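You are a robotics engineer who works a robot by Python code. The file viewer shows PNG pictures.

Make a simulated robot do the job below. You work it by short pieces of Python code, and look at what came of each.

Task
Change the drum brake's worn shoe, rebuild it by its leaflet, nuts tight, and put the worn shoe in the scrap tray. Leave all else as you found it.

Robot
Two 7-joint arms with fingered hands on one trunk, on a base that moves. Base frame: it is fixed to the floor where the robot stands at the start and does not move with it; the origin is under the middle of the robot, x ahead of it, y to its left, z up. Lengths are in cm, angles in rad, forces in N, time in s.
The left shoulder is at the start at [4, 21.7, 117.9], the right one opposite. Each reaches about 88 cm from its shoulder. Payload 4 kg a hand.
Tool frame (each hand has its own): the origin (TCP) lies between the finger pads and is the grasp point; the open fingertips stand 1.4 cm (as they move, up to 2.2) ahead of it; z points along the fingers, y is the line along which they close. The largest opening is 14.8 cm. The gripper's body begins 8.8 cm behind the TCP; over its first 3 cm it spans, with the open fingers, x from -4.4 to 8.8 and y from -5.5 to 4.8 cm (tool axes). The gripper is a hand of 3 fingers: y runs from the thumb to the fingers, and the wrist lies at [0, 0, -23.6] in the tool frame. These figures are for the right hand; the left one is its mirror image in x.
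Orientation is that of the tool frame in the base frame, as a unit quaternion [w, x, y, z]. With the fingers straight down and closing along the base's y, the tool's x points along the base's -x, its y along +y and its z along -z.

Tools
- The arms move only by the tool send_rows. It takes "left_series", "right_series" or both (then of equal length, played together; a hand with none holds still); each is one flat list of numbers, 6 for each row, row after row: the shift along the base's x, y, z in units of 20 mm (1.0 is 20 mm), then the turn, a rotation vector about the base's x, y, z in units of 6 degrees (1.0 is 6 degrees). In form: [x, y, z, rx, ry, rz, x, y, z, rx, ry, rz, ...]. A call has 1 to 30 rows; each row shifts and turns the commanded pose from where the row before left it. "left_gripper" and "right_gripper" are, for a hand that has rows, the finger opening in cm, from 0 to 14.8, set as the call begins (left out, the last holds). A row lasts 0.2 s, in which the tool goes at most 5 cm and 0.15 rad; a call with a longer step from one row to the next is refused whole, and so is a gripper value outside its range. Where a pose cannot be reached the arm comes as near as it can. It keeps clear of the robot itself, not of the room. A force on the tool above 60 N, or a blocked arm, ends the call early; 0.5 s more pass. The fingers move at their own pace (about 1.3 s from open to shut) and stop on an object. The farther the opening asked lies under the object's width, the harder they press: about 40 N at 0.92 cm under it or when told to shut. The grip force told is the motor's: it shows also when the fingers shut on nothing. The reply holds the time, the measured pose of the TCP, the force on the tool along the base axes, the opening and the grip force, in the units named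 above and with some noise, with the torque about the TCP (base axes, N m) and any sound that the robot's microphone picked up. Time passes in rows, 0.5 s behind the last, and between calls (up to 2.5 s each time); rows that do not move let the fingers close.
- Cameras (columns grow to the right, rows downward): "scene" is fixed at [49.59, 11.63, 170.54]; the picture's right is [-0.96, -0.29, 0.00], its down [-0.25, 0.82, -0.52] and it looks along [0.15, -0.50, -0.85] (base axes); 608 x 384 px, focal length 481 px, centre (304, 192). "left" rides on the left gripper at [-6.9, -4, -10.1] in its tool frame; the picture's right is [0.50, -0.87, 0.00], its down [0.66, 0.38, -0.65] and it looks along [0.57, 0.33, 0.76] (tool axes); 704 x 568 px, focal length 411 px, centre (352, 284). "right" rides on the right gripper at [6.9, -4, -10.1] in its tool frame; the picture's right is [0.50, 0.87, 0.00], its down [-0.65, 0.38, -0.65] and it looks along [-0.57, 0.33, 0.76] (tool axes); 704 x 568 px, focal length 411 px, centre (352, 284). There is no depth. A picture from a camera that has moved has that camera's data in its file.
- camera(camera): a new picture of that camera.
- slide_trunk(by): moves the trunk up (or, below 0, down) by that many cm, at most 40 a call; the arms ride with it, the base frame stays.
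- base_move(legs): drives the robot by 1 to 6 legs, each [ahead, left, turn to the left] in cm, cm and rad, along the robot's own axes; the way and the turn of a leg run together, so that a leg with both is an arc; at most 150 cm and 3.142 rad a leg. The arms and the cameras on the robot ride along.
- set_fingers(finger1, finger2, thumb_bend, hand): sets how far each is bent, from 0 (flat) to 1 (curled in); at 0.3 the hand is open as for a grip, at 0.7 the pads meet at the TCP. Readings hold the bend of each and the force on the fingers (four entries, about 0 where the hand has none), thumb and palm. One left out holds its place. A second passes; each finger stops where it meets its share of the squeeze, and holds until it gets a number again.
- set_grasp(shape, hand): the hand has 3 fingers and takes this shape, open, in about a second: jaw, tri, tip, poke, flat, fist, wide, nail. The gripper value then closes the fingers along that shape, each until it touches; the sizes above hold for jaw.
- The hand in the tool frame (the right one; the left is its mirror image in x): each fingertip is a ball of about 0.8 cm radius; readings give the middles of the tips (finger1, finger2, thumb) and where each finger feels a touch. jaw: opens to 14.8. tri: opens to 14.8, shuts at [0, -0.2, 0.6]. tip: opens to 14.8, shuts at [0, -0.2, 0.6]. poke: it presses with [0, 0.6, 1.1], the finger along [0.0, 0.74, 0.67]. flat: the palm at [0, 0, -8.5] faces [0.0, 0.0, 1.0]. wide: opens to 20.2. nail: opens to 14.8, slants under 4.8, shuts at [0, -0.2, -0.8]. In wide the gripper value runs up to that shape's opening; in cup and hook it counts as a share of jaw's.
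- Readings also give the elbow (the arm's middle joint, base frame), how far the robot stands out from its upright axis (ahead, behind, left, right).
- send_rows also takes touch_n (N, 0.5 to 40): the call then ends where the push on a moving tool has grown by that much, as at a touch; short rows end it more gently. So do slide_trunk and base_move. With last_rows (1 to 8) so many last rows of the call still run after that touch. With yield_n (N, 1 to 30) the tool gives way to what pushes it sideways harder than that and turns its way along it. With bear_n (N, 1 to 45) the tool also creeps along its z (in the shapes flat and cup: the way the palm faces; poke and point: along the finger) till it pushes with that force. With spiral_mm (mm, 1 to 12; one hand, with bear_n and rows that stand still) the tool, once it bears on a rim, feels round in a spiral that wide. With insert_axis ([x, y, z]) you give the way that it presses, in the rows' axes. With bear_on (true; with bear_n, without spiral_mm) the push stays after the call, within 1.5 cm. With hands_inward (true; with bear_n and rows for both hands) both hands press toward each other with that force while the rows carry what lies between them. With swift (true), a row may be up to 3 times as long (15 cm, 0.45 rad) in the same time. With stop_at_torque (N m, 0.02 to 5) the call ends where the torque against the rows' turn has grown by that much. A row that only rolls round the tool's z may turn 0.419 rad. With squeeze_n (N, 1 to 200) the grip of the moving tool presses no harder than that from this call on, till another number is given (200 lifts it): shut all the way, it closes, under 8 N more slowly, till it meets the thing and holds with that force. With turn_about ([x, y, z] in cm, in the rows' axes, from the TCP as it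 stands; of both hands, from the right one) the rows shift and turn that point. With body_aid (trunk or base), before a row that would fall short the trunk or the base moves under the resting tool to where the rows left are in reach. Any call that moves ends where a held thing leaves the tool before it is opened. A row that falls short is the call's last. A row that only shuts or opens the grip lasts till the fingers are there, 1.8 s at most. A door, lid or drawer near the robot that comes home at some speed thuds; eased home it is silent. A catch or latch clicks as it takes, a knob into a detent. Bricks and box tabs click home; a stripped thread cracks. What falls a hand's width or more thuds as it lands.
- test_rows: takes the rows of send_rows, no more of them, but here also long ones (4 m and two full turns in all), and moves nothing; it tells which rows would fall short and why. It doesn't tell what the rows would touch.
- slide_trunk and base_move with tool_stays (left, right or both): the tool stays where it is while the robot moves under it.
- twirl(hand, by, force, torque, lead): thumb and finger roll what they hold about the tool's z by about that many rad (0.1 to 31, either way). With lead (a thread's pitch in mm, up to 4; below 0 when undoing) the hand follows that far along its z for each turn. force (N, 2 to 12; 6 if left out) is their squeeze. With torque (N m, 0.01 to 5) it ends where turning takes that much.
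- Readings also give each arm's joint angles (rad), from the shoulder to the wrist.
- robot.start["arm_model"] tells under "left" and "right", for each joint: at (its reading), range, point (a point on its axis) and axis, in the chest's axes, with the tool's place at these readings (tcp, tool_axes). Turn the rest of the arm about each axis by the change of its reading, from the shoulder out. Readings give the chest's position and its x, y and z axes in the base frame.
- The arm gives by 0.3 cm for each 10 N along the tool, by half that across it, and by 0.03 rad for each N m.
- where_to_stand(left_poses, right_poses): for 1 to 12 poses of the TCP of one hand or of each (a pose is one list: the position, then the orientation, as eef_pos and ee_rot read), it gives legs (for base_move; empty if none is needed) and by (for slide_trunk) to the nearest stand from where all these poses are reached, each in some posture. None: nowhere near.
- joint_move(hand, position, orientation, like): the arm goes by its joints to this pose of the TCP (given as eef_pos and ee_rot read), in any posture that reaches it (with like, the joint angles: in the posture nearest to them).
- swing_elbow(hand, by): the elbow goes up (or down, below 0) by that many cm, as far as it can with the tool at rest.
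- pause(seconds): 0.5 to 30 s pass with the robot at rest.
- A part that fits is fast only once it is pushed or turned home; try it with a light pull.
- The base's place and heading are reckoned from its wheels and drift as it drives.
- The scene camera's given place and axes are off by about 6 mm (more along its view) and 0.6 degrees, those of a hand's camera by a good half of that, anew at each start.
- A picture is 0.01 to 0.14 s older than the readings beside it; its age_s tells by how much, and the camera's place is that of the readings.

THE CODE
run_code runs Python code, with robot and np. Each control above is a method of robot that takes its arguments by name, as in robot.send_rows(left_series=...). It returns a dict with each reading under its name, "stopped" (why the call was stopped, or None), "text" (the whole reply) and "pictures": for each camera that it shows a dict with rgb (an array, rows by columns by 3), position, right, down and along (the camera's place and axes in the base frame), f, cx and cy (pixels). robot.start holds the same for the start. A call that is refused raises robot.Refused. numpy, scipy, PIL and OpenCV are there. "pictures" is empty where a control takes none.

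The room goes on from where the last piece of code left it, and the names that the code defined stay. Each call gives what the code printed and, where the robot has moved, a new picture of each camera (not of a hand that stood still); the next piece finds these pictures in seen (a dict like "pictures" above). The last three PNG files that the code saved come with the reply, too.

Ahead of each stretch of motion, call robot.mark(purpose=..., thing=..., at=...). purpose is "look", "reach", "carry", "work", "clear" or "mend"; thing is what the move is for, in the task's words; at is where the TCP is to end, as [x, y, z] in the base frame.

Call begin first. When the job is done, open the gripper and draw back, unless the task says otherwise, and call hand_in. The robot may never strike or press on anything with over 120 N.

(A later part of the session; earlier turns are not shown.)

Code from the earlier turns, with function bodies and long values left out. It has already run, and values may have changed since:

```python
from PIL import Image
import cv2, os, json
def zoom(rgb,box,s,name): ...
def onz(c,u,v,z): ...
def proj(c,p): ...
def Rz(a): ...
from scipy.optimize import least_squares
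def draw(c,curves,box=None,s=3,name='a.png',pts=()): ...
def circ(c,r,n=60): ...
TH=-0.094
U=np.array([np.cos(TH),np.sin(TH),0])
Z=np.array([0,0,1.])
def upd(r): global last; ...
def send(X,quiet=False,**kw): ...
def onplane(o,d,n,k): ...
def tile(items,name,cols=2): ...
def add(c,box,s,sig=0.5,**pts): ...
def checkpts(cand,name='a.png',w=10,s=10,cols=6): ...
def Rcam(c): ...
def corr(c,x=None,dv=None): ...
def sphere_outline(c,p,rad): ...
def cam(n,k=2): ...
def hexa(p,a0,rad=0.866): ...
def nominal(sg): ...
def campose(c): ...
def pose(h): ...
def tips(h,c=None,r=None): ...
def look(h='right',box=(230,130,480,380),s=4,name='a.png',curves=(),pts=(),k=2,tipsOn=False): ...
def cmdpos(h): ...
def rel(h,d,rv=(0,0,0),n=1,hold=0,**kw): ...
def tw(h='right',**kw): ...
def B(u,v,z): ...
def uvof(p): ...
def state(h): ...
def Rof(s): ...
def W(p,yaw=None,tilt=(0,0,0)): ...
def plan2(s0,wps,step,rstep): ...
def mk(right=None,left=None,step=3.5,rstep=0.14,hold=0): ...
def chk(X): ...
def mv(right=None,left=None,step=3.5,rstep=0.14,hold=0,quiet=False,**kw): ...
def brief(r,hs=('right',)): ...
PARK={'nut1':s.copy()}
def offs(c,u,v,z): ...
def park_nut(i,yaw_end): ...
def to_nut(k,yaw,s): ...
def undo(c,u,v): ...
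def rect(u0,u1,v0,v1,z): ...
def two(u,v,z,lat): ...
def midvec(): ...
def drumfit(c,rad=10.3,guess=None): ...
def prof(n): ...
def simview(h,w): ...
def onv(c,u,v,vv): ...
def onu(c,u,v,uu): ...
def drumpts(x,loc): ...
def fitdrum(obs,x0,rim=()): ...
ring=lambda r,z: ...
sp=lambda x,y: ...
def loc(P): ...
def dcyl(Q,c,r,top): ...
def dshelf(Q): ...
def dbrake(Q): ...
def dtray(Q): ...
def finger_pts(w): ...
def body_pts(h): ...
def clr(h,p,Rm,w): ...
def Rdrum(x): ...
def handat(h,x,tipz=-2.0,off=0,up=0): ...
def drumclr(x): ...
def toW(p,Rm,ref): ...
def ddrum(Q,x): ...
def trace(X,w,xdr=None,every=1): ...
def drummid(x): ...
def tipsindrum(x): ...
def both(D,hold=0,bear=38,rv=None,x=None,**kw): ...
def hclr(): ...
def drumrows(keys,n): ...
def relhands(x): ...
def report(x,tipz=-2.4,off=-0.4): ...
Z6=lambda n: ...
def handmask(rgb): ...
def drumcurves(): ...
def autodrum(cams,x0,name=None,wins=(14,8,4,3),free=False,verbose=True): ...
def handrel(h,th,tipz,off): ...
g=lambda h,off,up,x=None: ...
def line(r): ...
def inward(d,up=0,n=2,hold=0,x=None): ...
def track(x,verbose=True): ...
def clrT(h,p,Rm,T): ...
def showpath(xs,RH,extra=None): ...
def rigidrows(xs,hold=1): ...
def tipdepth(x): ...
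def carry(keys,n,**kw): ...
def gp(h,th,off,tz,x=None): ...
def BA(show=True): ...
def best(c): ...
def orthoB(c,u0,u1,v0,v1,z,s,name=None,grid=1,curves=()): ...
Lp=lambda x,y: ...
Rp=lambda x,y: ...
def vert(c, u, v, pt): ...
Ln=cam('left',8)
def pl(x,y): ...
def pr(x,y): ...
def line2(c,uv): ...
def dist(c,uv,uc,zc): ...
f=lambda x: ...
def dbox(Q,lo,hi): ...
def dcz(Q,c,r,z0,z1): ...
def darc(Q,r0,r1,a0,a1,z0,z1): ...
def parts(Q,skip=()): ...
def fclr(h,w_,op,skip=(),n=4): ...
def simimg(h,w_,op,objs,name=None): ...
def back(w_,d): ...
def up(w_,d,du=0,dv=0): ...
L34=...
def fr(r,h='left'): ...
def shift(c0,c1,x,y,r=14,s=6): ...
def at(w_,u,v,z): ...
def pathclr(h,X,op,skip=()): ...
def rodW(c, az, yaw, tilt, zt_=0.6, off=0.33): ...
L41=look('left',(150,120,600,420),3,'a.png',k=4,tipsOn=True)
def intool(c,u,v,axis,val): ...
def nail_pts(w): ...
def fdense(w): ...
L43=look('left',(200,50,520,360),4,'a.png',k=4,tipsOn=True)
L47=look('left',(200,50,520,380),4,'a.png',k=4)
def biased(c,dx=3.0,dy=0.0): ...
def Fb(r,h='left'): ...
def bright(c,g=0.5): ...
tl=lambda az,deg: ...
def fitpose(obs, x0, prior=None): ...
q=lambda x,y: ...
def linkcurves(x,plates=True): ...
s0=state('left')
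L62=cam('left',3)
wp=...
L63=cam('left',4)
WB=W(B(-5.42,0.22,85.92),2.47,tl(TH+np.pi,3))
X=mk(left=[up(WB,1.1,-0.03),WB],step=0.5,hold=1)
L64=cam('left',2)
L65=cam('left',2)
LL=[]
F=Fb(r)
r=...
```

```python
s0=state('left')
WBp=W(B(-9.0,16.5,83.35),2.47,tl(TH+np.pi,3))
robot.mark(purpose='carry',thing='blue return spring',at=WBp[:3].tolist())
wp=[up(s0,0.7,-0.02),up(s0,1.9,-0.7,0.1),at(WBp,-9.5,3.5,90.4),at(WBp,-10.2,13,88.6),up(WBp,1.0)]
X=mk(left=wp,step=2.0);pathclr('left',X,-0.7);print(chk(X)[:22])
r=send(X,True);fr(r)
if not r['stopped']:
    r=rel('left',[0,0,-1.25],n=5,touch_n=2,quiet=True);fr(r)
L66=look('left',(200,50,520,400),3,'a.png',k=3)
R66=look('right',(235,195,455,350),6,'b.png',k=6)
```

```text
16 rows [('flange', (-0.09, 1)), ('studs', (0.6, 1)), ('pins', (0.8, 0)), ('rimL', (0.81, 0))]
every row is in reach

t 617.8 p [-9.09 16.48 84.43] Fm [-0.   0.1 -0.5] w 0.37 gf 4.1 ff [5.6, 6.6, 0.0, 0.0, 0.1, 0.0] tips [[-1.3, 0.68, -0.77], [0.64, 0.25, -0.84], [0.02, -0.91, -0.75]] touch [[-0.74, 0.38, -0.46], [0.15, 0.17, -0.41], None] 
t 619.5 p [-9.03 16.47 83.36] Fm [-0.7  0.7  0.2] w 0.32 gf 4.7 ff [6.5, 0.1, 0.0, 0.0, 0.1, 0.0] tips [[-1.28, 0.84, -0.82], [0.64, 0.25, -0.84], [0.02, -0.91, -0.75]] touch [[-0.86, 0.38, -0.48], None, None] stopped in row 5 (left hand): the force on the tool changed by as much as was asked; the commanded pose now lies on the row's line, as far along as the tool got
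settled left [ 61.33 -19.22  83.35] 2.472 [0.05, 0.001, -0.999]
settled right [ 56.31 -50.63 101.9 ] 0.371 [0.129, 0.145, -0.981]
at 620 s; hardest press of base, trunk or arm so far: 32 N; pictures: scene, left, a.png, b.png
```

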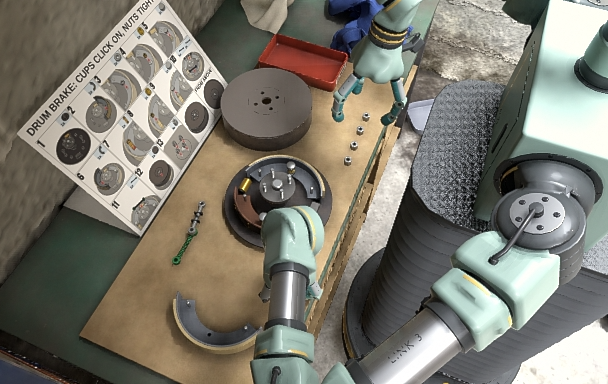

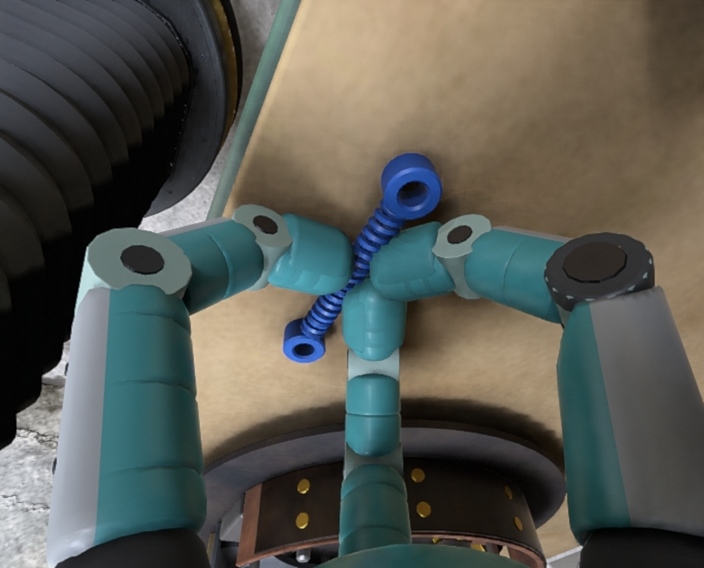

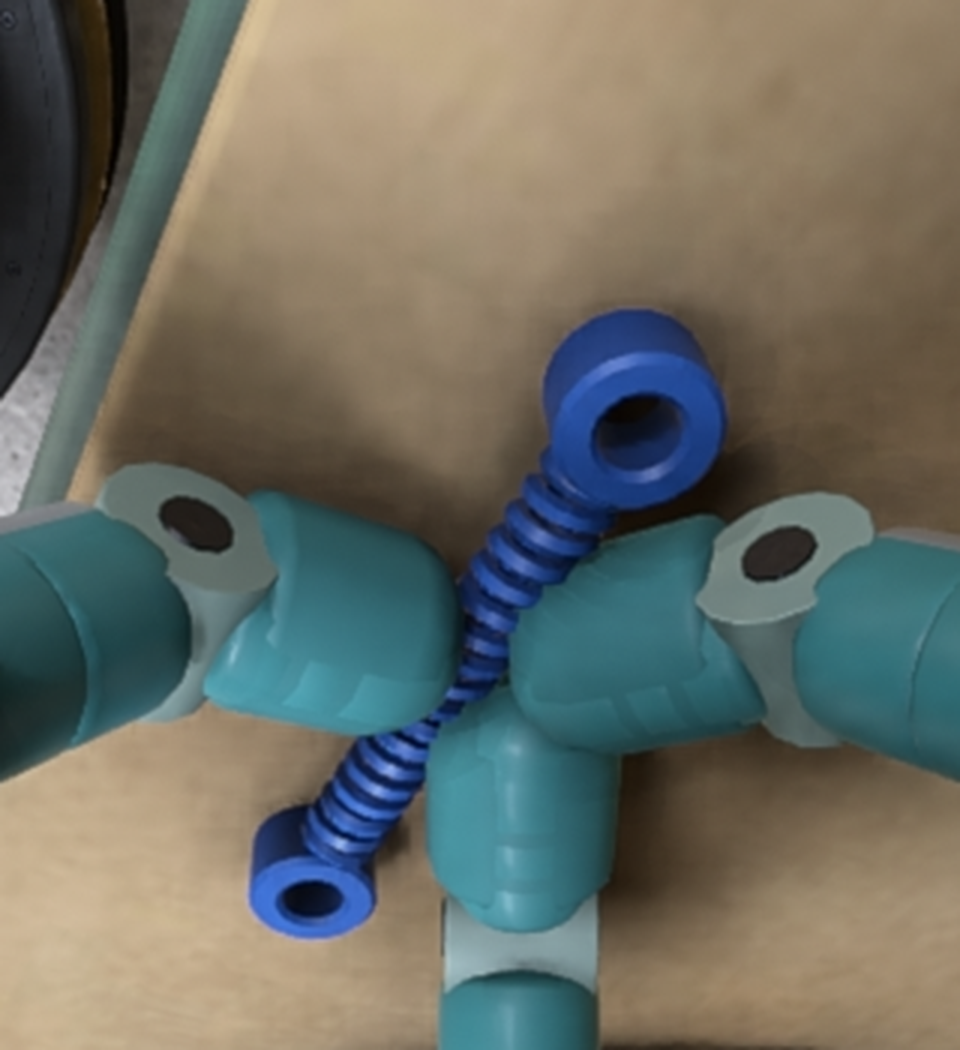

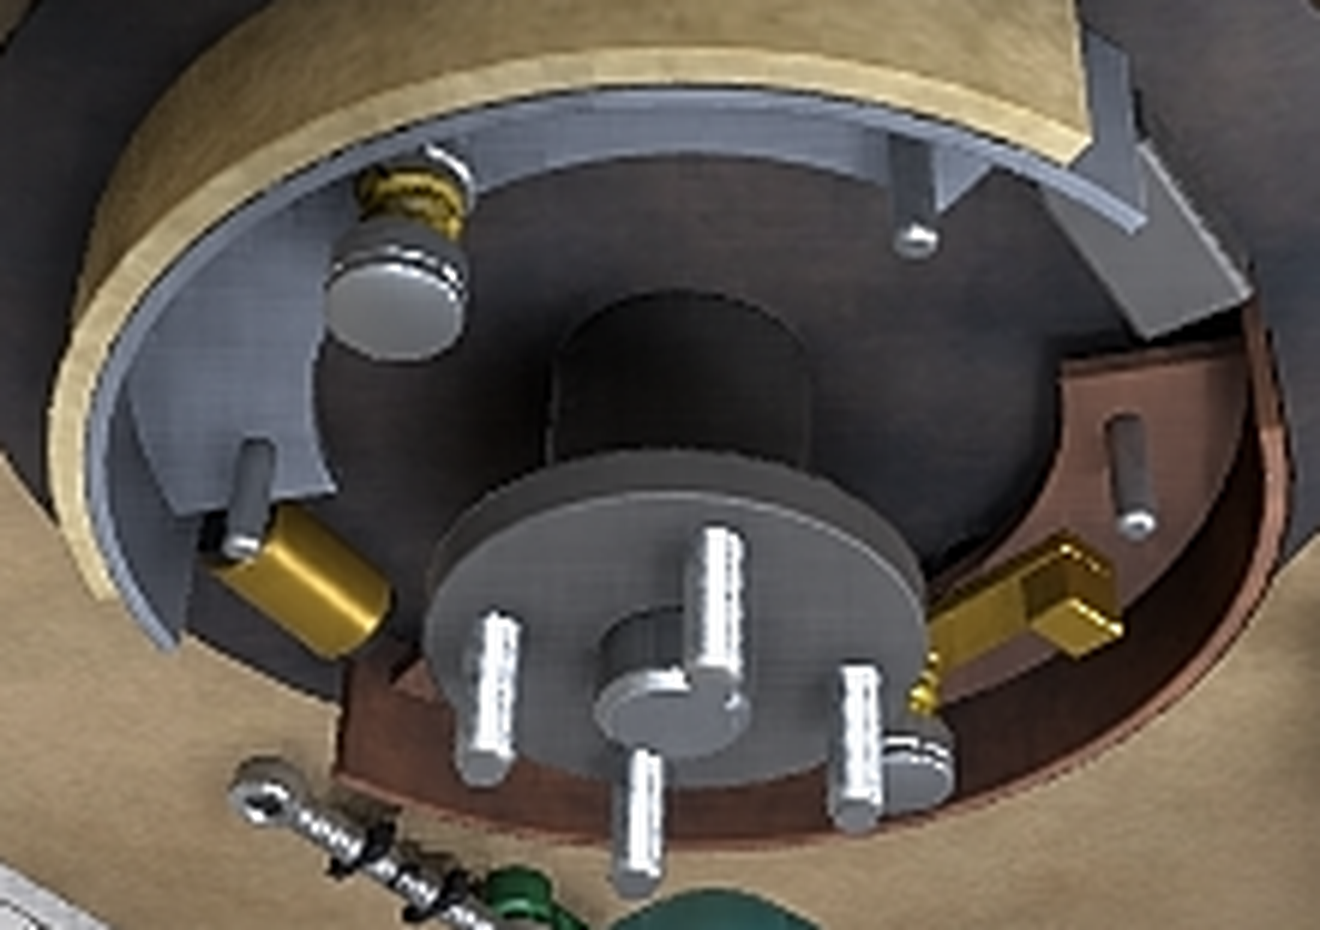

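```python
PARK['blue']=state('left');PARK['blue_img']=L66
def around(c,p,r=2.6,px=440):
    cc=best(c);uv=proj(cc,p);z=(p-cc['position'])@cc['along'];k=int(411*r/z)
    return (c,(int(uv[0])-k,int(uv[1])-k,int(uv[0])+k,int(uv[1])+k),px/(2*k))
pc=B(-0.3,6.4,87.3)
tile([around(bright(c,0.7),pc) for c in (L34,L41,L47,L43,L63,L65)],'a.png',cols=3)
tile([around(bright(R66,0.7),B(0,-6.57,87.3),2.2,650),around(bright(Ln,0.7),B(0,-6.57,87.3),2.2,650)],'b.png')
```

```text
at 620 s; hardest press of base, trunk or arm so far: 32 N; pictures: scene, a.png, b.png
```

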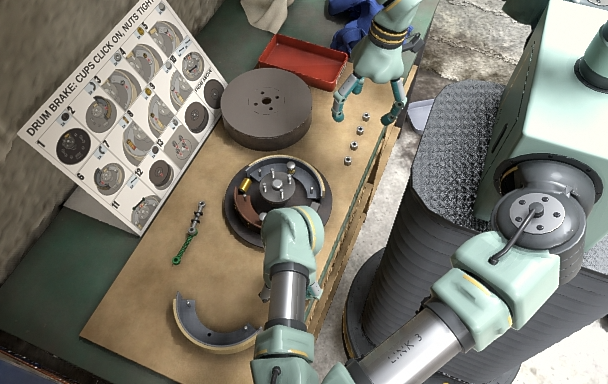

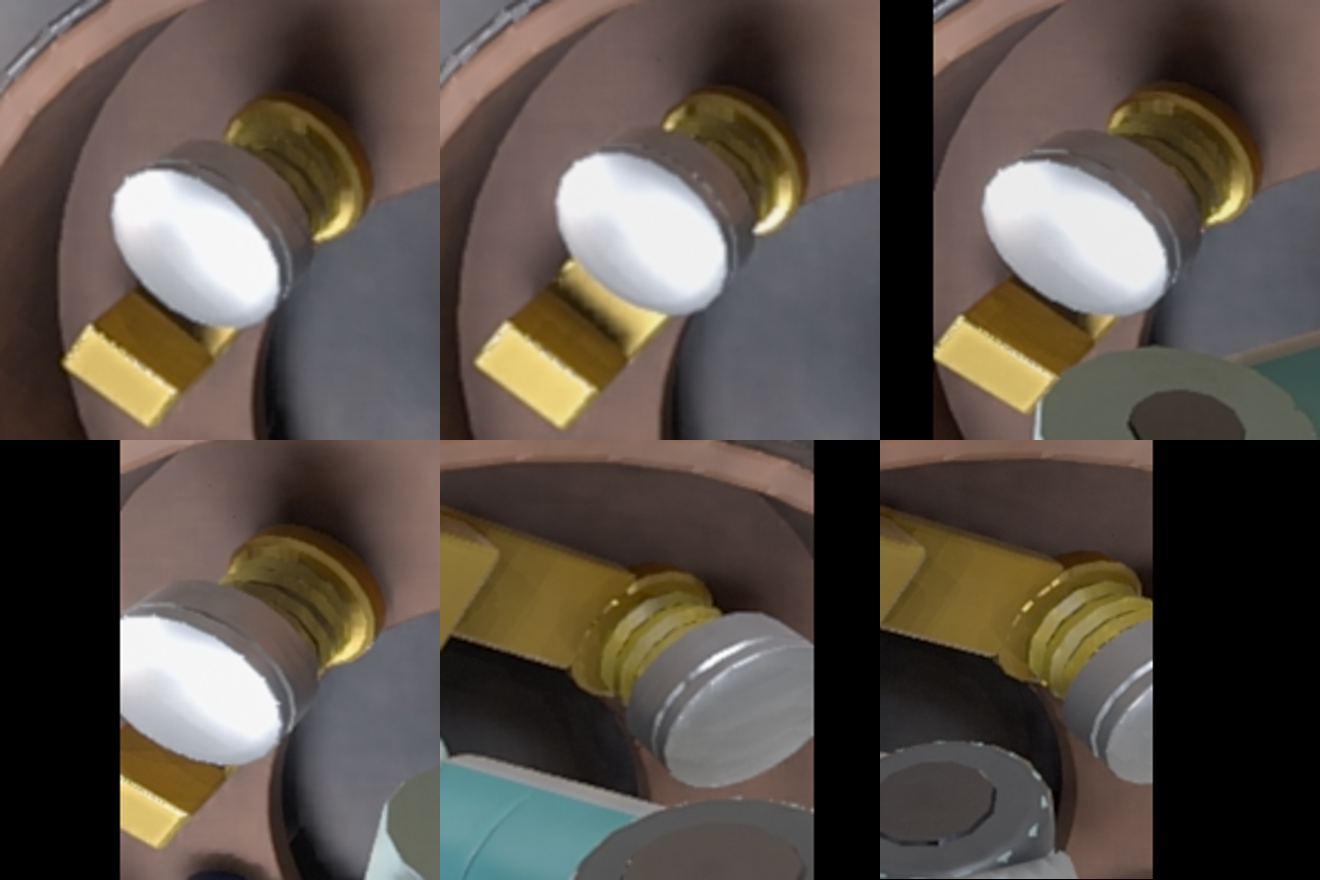

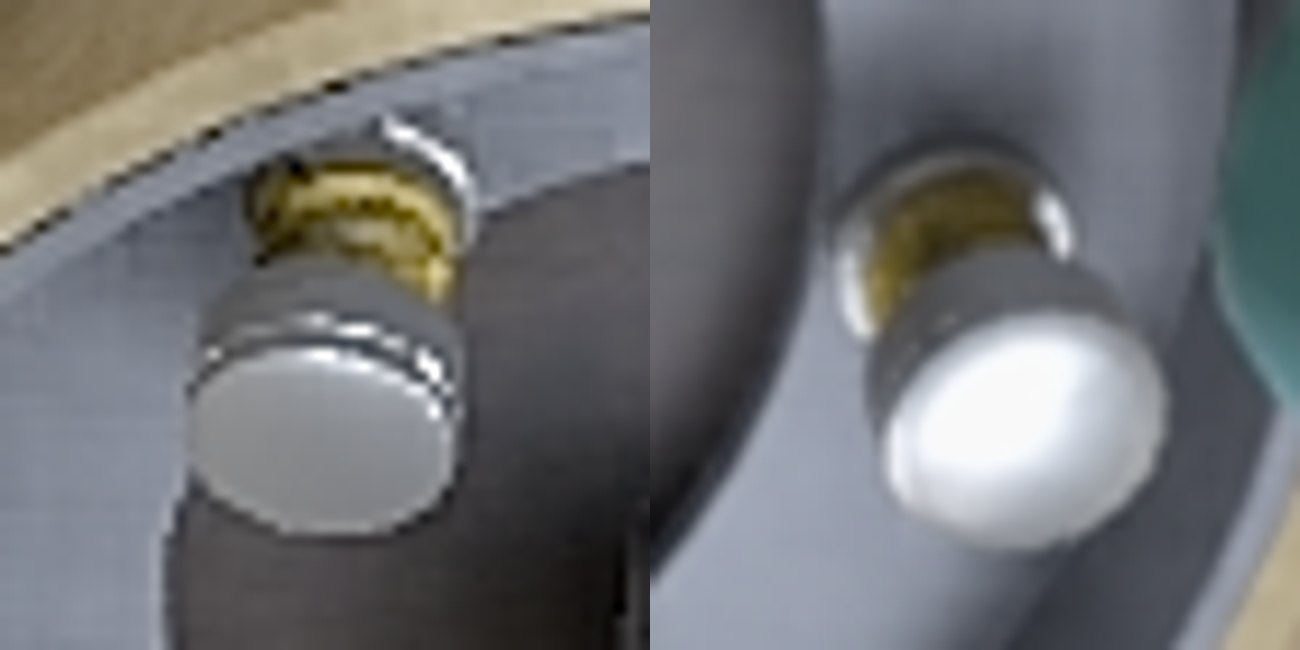

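```python
def ovl(c,curves,p,r=2.6,px=660,bias=True):
    cb=bright(c,0.7);cb=biased(cb) if (bias and c['name']=='left') else corr(cb)
    uv=proj(cb,p);z=(p-cb['position'])@cb['along'];k=int(411*r/z)
    im=draw(cb,curves,(int(uv[0])-k,int(uv[1])-k,int(uv[0])+k,int(uv[1])+k),px/(2*k),None)
    return cv2.resize(im,(px,px))
def grid(ims,name,cols=2):
    while len(ims)%cols: ims=ims+[np.zeros_like(ims[0])]
    Image.fromarray(np.vstack([np.hstack(ims[i:i+cols]) for i in range(0,len(ims),cols)])).save(name)
cu,cv_=0.14,6.5
cvs=[circ(B(cu,cv_,88.5),0.87),circ(B(cu,cv_,87.5),0.87),circ(B(cu,cv_,86.35),0.95),circ(B(cu,cv_,86.45),0.7),circ(B(cu,cv_,86.0),0.95)]
grid([ovl(c,cvs,B(0,6.4,87.3),2.3) for c in (L34,L47,L63,Ln)],'a.png')
```

```text
at 620 s; hardest press of base, trunk or arm so far: 32 N; pictures: a.png
```

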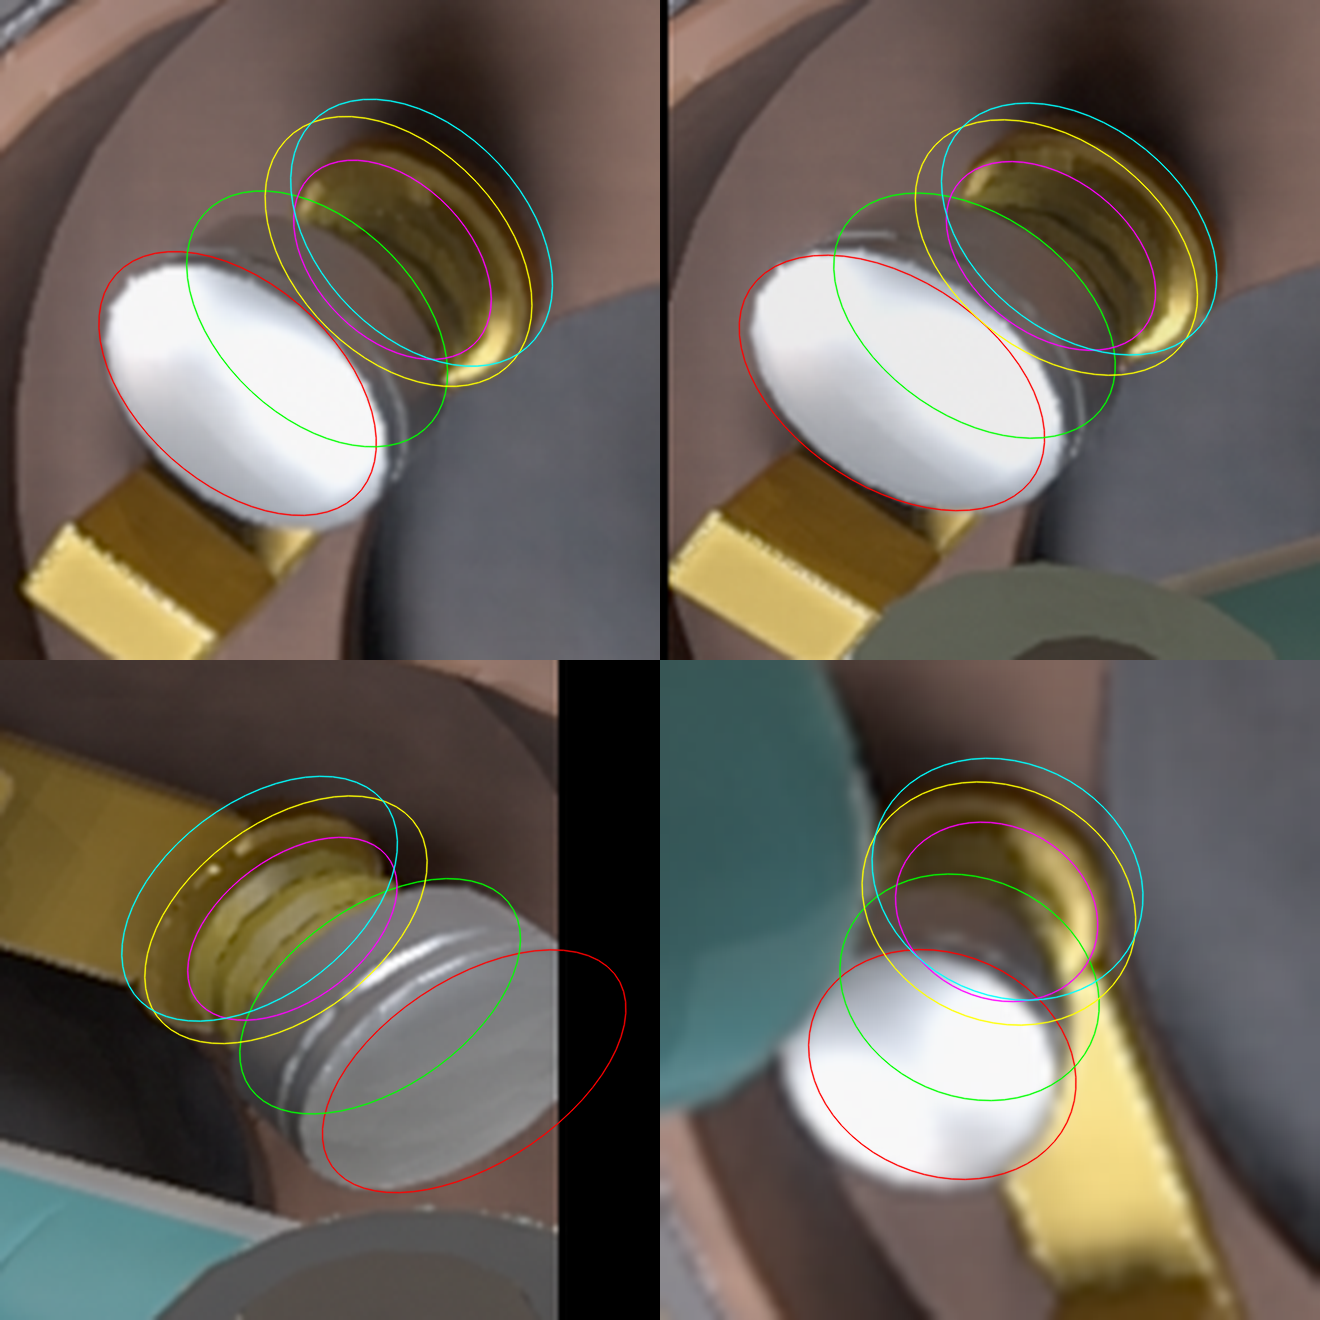

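```python
s0=state('left')
robot.mark(purpose='clear',thing='blue return spring',at=up(s0,2)[:3].tolist())
r=rel('left',[0,0,0.05],hold=1,left_gripper=2.9,quiet=True);fr(r)
L67=cam('left',3);PARK['blue_img2']=L67
YC=TH+np.pi
WC=W(B(0.1,7.35,88.5),YC)
robot.mark(purpose='reach',thing='left hold-down cup',at=WC[:3].tolist())
wp=[up(s0,2.2),W(B(-6,13.5,90),2.7),up(WC,3.2)]
X=mk(left=wp,step=2.6);pathclr('left',X,-2.9);print(chk(X)[:22])
r=send(X,True);fr(r)
def sf(h='left',**kw):
    r=upd(robot.set_fingers(hand=h,**kw));fr(r,h);print('  bend',r[h+'_bend'],r[h+'_shape']);return r
r=sf(finger1=0.61,finger2=0.61,thumb_bend=0.52)
L68=cam('left',4);R68=cam('right',4)
cvs=[circ(B(0.1,6.45,88.5),0.9),circ(B(0.1,6.45,87.55),0.9)]
draw(biased(bright(L68,0.7)),cvs+[sphere_outline(biased(L68),t,0.8) for t in tips('left',L68)],(200,60,560,400),3.5,'a.png')
```

```text
t 620.7 p [-8.87 16.46 83.37] Fm [0.4 0.2 0.6] w 2.91 gf 0.0 ff [0.0, 0.1, 0.1, 0.0, 0.0, 0.0] tips [[-1.95, 1.1, -0.75], [1.94, 1.18, -0.82], [-0.02, -2.26, -0.82]] touch None 
10 rows [('plate', (2.08, 0)), ('studs', (2.5, 9)), ('rimL', (2.68, 0)), ('cupL', (2.83, 7))]
every row is in reach

t 623.2 p [ 0.02  7.41 91.72] Fm [ 0.3 -1.6  0.3] w 2.91 gf 0.1 ff [0.0, 0.0, 0.0, 0.0, 0.0, 0.1] tips [[-1.95, 1.1, -0.75], [1.94, 1.18, -0.82], [-0.02, -2.26, -0.82]] touch None 
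t 624.6 p [ 0.01  7.4  91.67] Fm [ 0.1 -0.2 -0.2] w 2.39 gf 0.1 ff [0.0, 0.0, 0.0, 0.0, 0.0, 0.0] tips [[-1.37, 0.8, -0.46], [1.35, 0.83, -0.49], [-0.01, -2.82, -0.6]] touch None 
  bend [0.7, 0.7, 0.53] fingers
at 625 s; hardest press of base, trunk or arm so far: 32 N; pictures: scene, left, a.png
```

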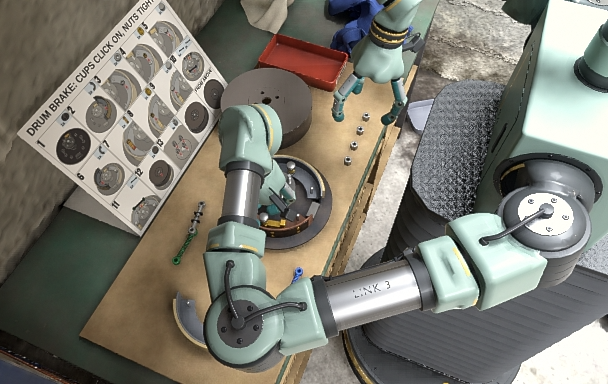

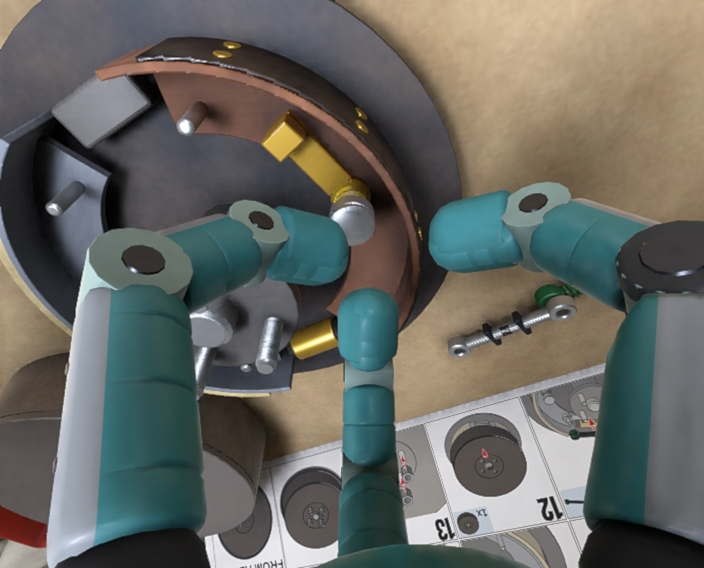

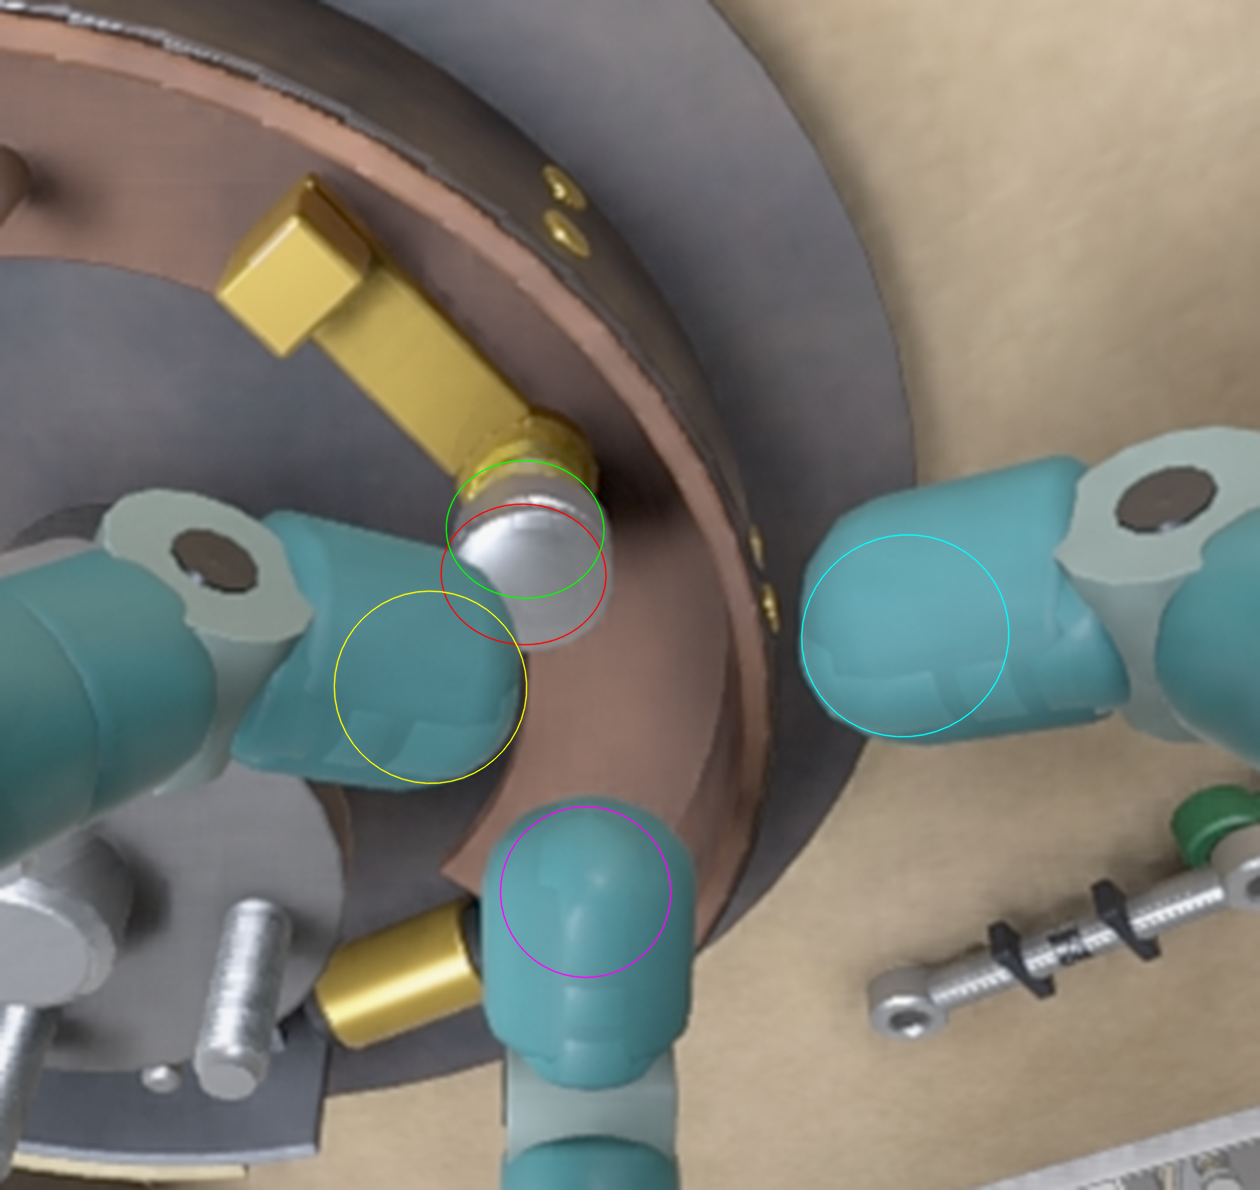

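```python
r=upd(robot.pause(seconds=0.6));fr(r);print(r['left_bend'],r['left_shape'])
```

```text
t 625.2 p [ 0.01  7.4  91.67] Fm [-0.3  0.1 -0.1] w 2.27 gf 0.0 ff [0.0, 0.0, 0.0, 0.1, 0.0, 0.0] tips [[-1.41, 0.84, -0.34], [1.29, 0.65, -0.33], [-0.01, -2.82, -0.6]] touch None 
[0.7, 0.7, 0.53] fingers
at 625 s; hardest press of base, trunk or arm so far: 32 N; pictures: scene
```

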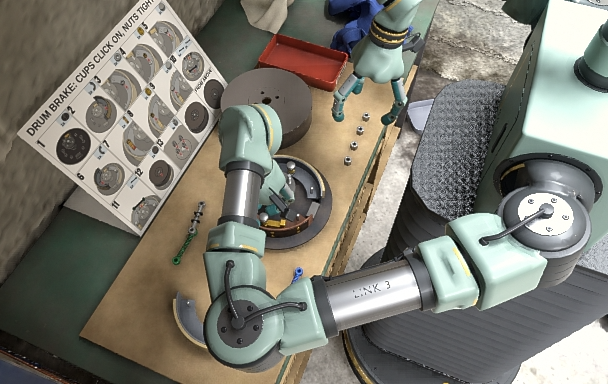

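```python
r=rel('left',[0,0,0],quiet=True,squeeze_n=20);fr(r);print(r['left_bend'],r['left_shape'])
r=sf(finger1=0.58,finger2=0.58,thumb_bend=0.48)
r=upd(robot.pause(seconds=0.5));fr(r);print(r['left_bend'],r['left_shape'])
```

```text
t 626.1 p [ 0.01  7.4  91.67] Fm [-0.1  0.1  0. ] w 2.98 gf 0.1 ff [0.1, 0.1, 0.0, 0.0, 0.0, 0.0] tips [[-1.89, 1.04, 0.27], [1.86, 1.02, 0.39], [-0.01, -3.01, -0.27]] touch None 
[0.64, 0.63, 0.51] fingers
t 627.0 p [ 0.01  7.4  91.67] Fm [ 0.1  0.2 -0.2] w 5.58 gf 0.1 ff [0.0, 0.0, 0.0, 0.0, 0.0, 0.0] tips [[-2.84, 1.59, 0.57], [2.79, 1.57, 0.66], [0.08, -4.85, 0.55]] touch None 
  bend [0.57, 0.57, 0.48] fingers
t 627.5 p [ 0.01  7.4  91.67] Fm [ 0.1 -0.   0.1] w 5.6 gf 0.1 ff [0.1, 0.1, 0.0, 0.0, 0.0, 0.0] tips [[-2.84, 1.59, 0.57], [2.79, 1.57, 0.66], [0.08, -4.85, 0.55]] touch None 
[0.57, 0.57, 0.48] fingers
at 628 s; hardest press of base, trunk or arm so far: 32 N; pictures: scene, left
```

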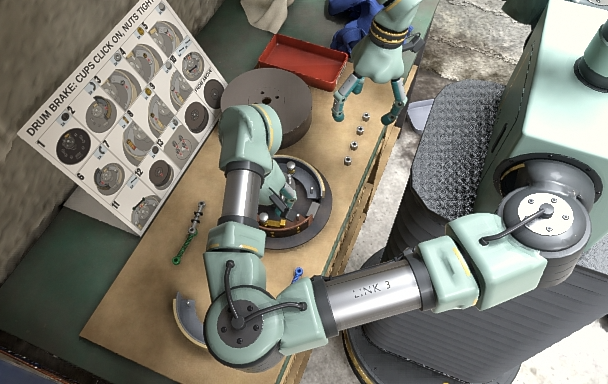

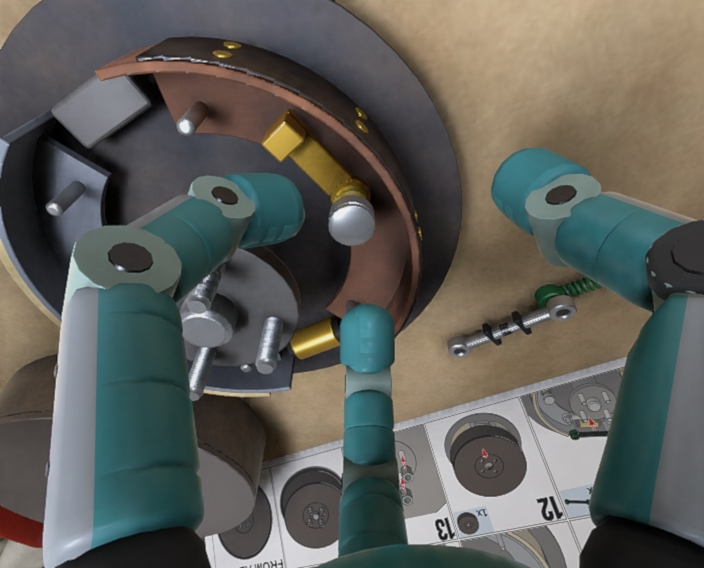

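```python
L69=cam('left',6)
def fitcirc(c,p0,rad,z,n=48,w=5,sign=None):
    # refine centre of a horizontal circle from edges; returns bench coords
    g=cv2.GaussianBlur(np.asarray(c['rgb'],np.float32),(0,0),0.7);x=np.array([*uvof(p0)[:2],rad])
    for it in range(3):
        P=circ(B(x[0],x[1],z),x[2],n)[:-1];uv=proj(c,P);ce=proj(c,B(x[0],x[1],z));N=uv-ce;N/=np.linalg.norm(N,axis=1)[:,None]
        t=np.linspace(-w,w,41)/(1+it*0.7);S=uv[:,None]+N[:,None]*t[None,:,None]
        I=cv2.remap(g,(S[...,0]-.5).astype(np.float32),(S[...,1]-.5).astype(np.float32),cv2.INTER_LINEAR)
        G=np.linalg.norm(np.gradient(I,axis=1),axis=2);E=S[np.arange(n),G.argmax(1)]
        Q=np.array([uvof(onz(c,*e,z))[:2] for e in E])
        x=least_squares(lambda x:np.linalg.norm(Q-x[:2],axis=1)-x[2],x,loss='cauchy',f_scale=0.02).x
    return x
xc=fitcirc(biased(L69),B(0.1,6.5,88.5),0.88,88.5);print(xc,uvof(campose(L69)[0]),uvof(state('left')[:3]))
draw(biased(bright(L69,0.7)),[circ(B(xc[0],xc[1],88.5),xc[2])],(300,160,400,260),8,'b.png')
r=sf(finger1=0.624,finger2=0.624)
WC=W(B(xc[0],xc[1]+0.9,88.55),YC)
r=mv(left=[up(WC,1.6),WC],step=0.9,hold=1,touch_n=3,quiet=True);fr(r)
L70=look('left',(220,130,520,400),4,'a.png',k=3,tipsOn=True)
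```

```text
[0.22 6.48 0.89] [-0.01  7.3  91.79] [ 0.12  7.31 91.69]
t 628.4 p [ 0.01  7.4  91.67] Fm [-0.3 -0.3 -0.1] w 4.9 gf 0.0 ff [0.0, 0.0, 0.0, 0.1, 0.0, 0.0] tips [[-2.0, 1.19, 0.6], [1.9, 1.24, 0.57], [0.08, -4.85, 0.55]] touch None 
  bend [0.62, 0.62, 0.48] fingers
t 630.2 p [ 0.25  7.45 88.79] Fm [-0.8  1.   0.1] w 4.9 gf 0.0 ff [0.0, 0.0, 0.0, 0.0, 0.0, 0.1] tips [[-2.0, 1.19, 0.6], [1.9, 1.24, 0.57], [0.08, -4.85, 0.55]] touch None 
settled left [ 69.58 -29.12  88.61] 3.045 [-0.001, 0.002, -1.0]
at 630 s; hardest press of base, trunk or arm so far: 32 N; pictures: scene, left, b.png, a.png
```

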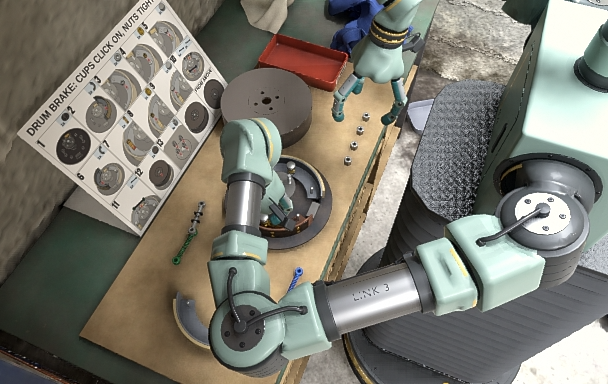

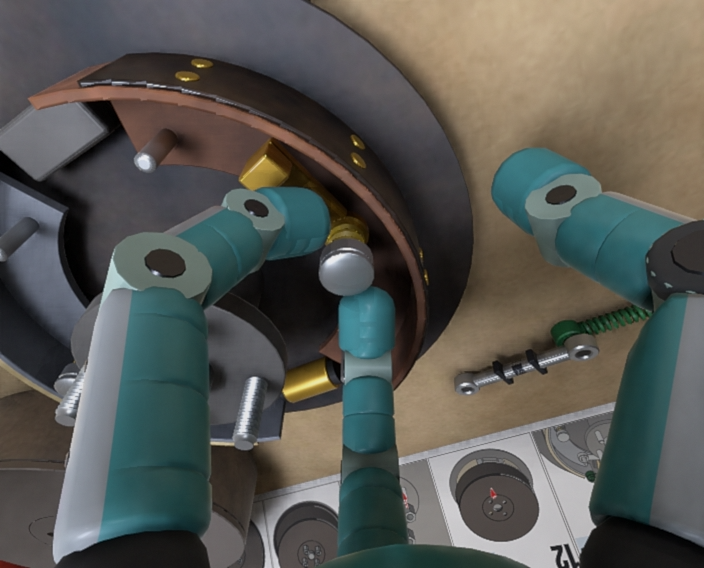

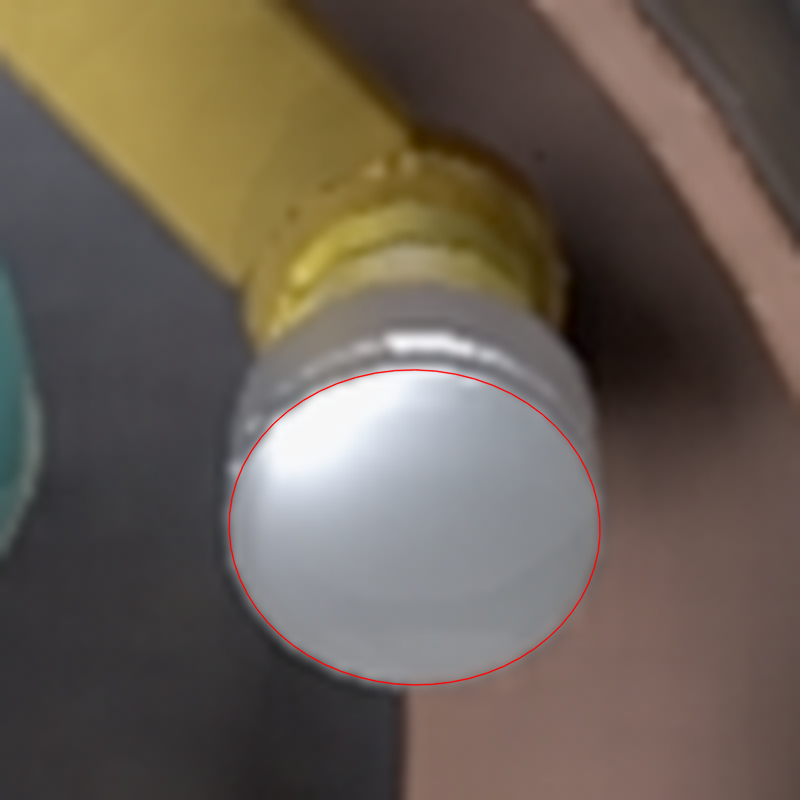

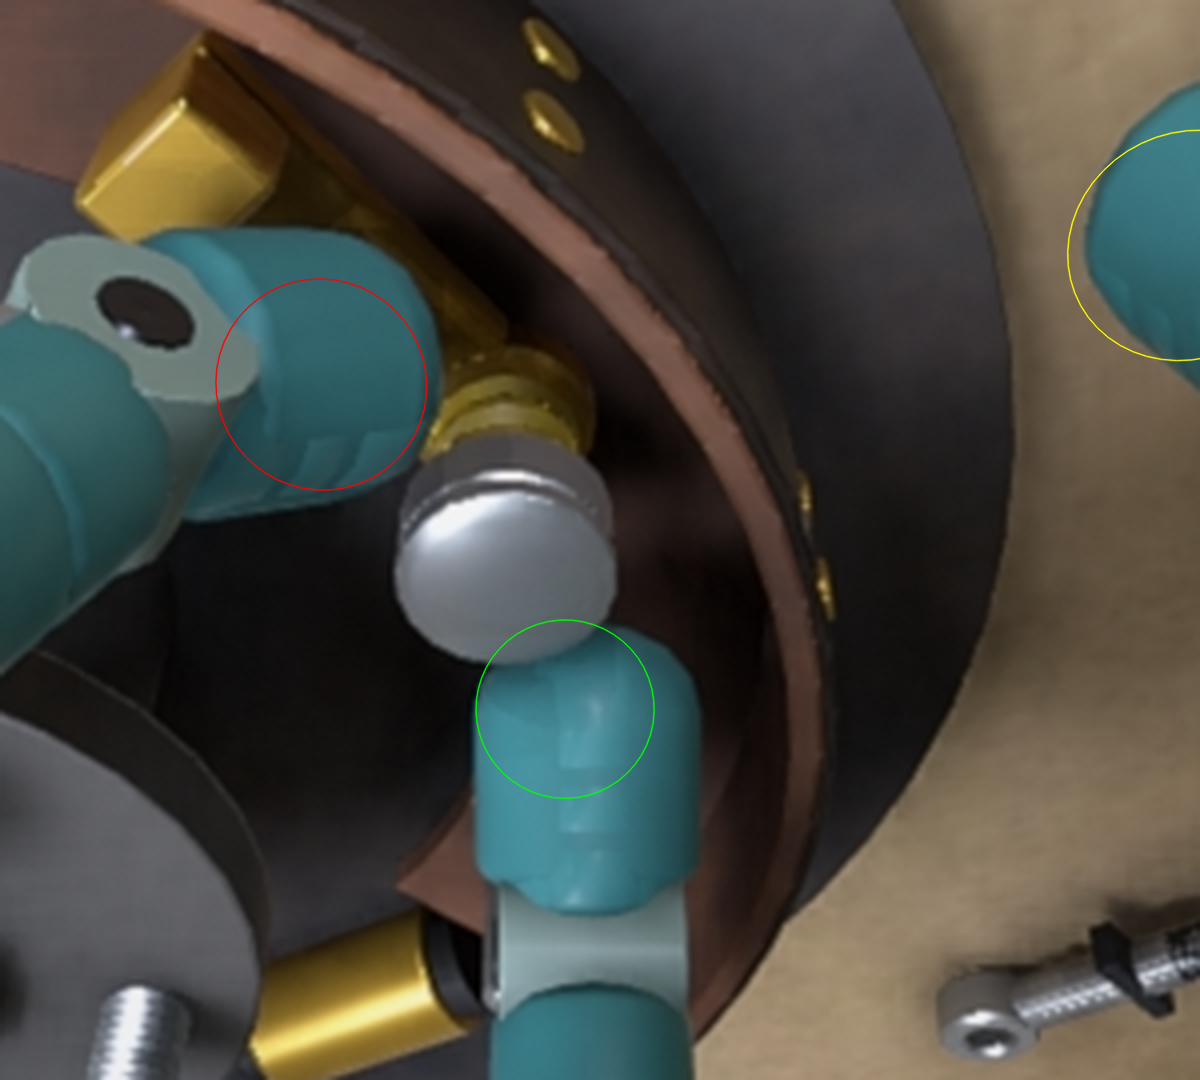

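```python
xc2=fitcirc(biased(L70),B(0.2,6.5,88.5),0.89,88.5);p,Rm=campose(L70);print(xc2,Rm.T@(B(xc2[0],xc2[1],88.5)-p))
r=sf(finger1=0.69,finger2=0.69)
r=upd(robot.pause(seconds=0.5));fr(r)
L71=look('left',(220,130,520,400),4,'a.png',k=3)
```

```text
[0.24 6.53 0.89] [-0.01  0.83  0.11]
t 631.4 p [ 0.19  7.28 88.65] Fm [ 0.1 -1.6  1.3] w 4.27 gf 5.1 ff [4.8, 5.0, 0.0, 0.0, 0.1, 0.0] tips [[-1.51, 0.68, 0.93], [1.48, 0.72, 0.82], [0.08, -4.85, 0.55]] touch [[-0.86, 0.72, 0.87], [0.94, 0.71, 0.85], None] 
  bend [0.64, 0.64, 0.48] fingers
t 631.9 p [ 0.19  7.29 88.64] Fm [ 0.3 -2.8  2.4] w 4.27 gf 5.1 ff [4.9, 5.0, 0.0, 0.0, 0.0, 0.0] tips [[-1.58, 0.68, 0.86], [1.48, 0.72, 0.82], [0.08, -4.85, 0.55]] touch [[-0.88, 0.68, 0.98], [0.95, 0.71, 0.92], None] 
settled left [ 69.48 -29.11  88.68] 3.045 [-0.004, -0.001, -1.0]
at 632 s; hardest press of base, trunk or arm so far: 32 N; pictures: scene, left, a.png
```

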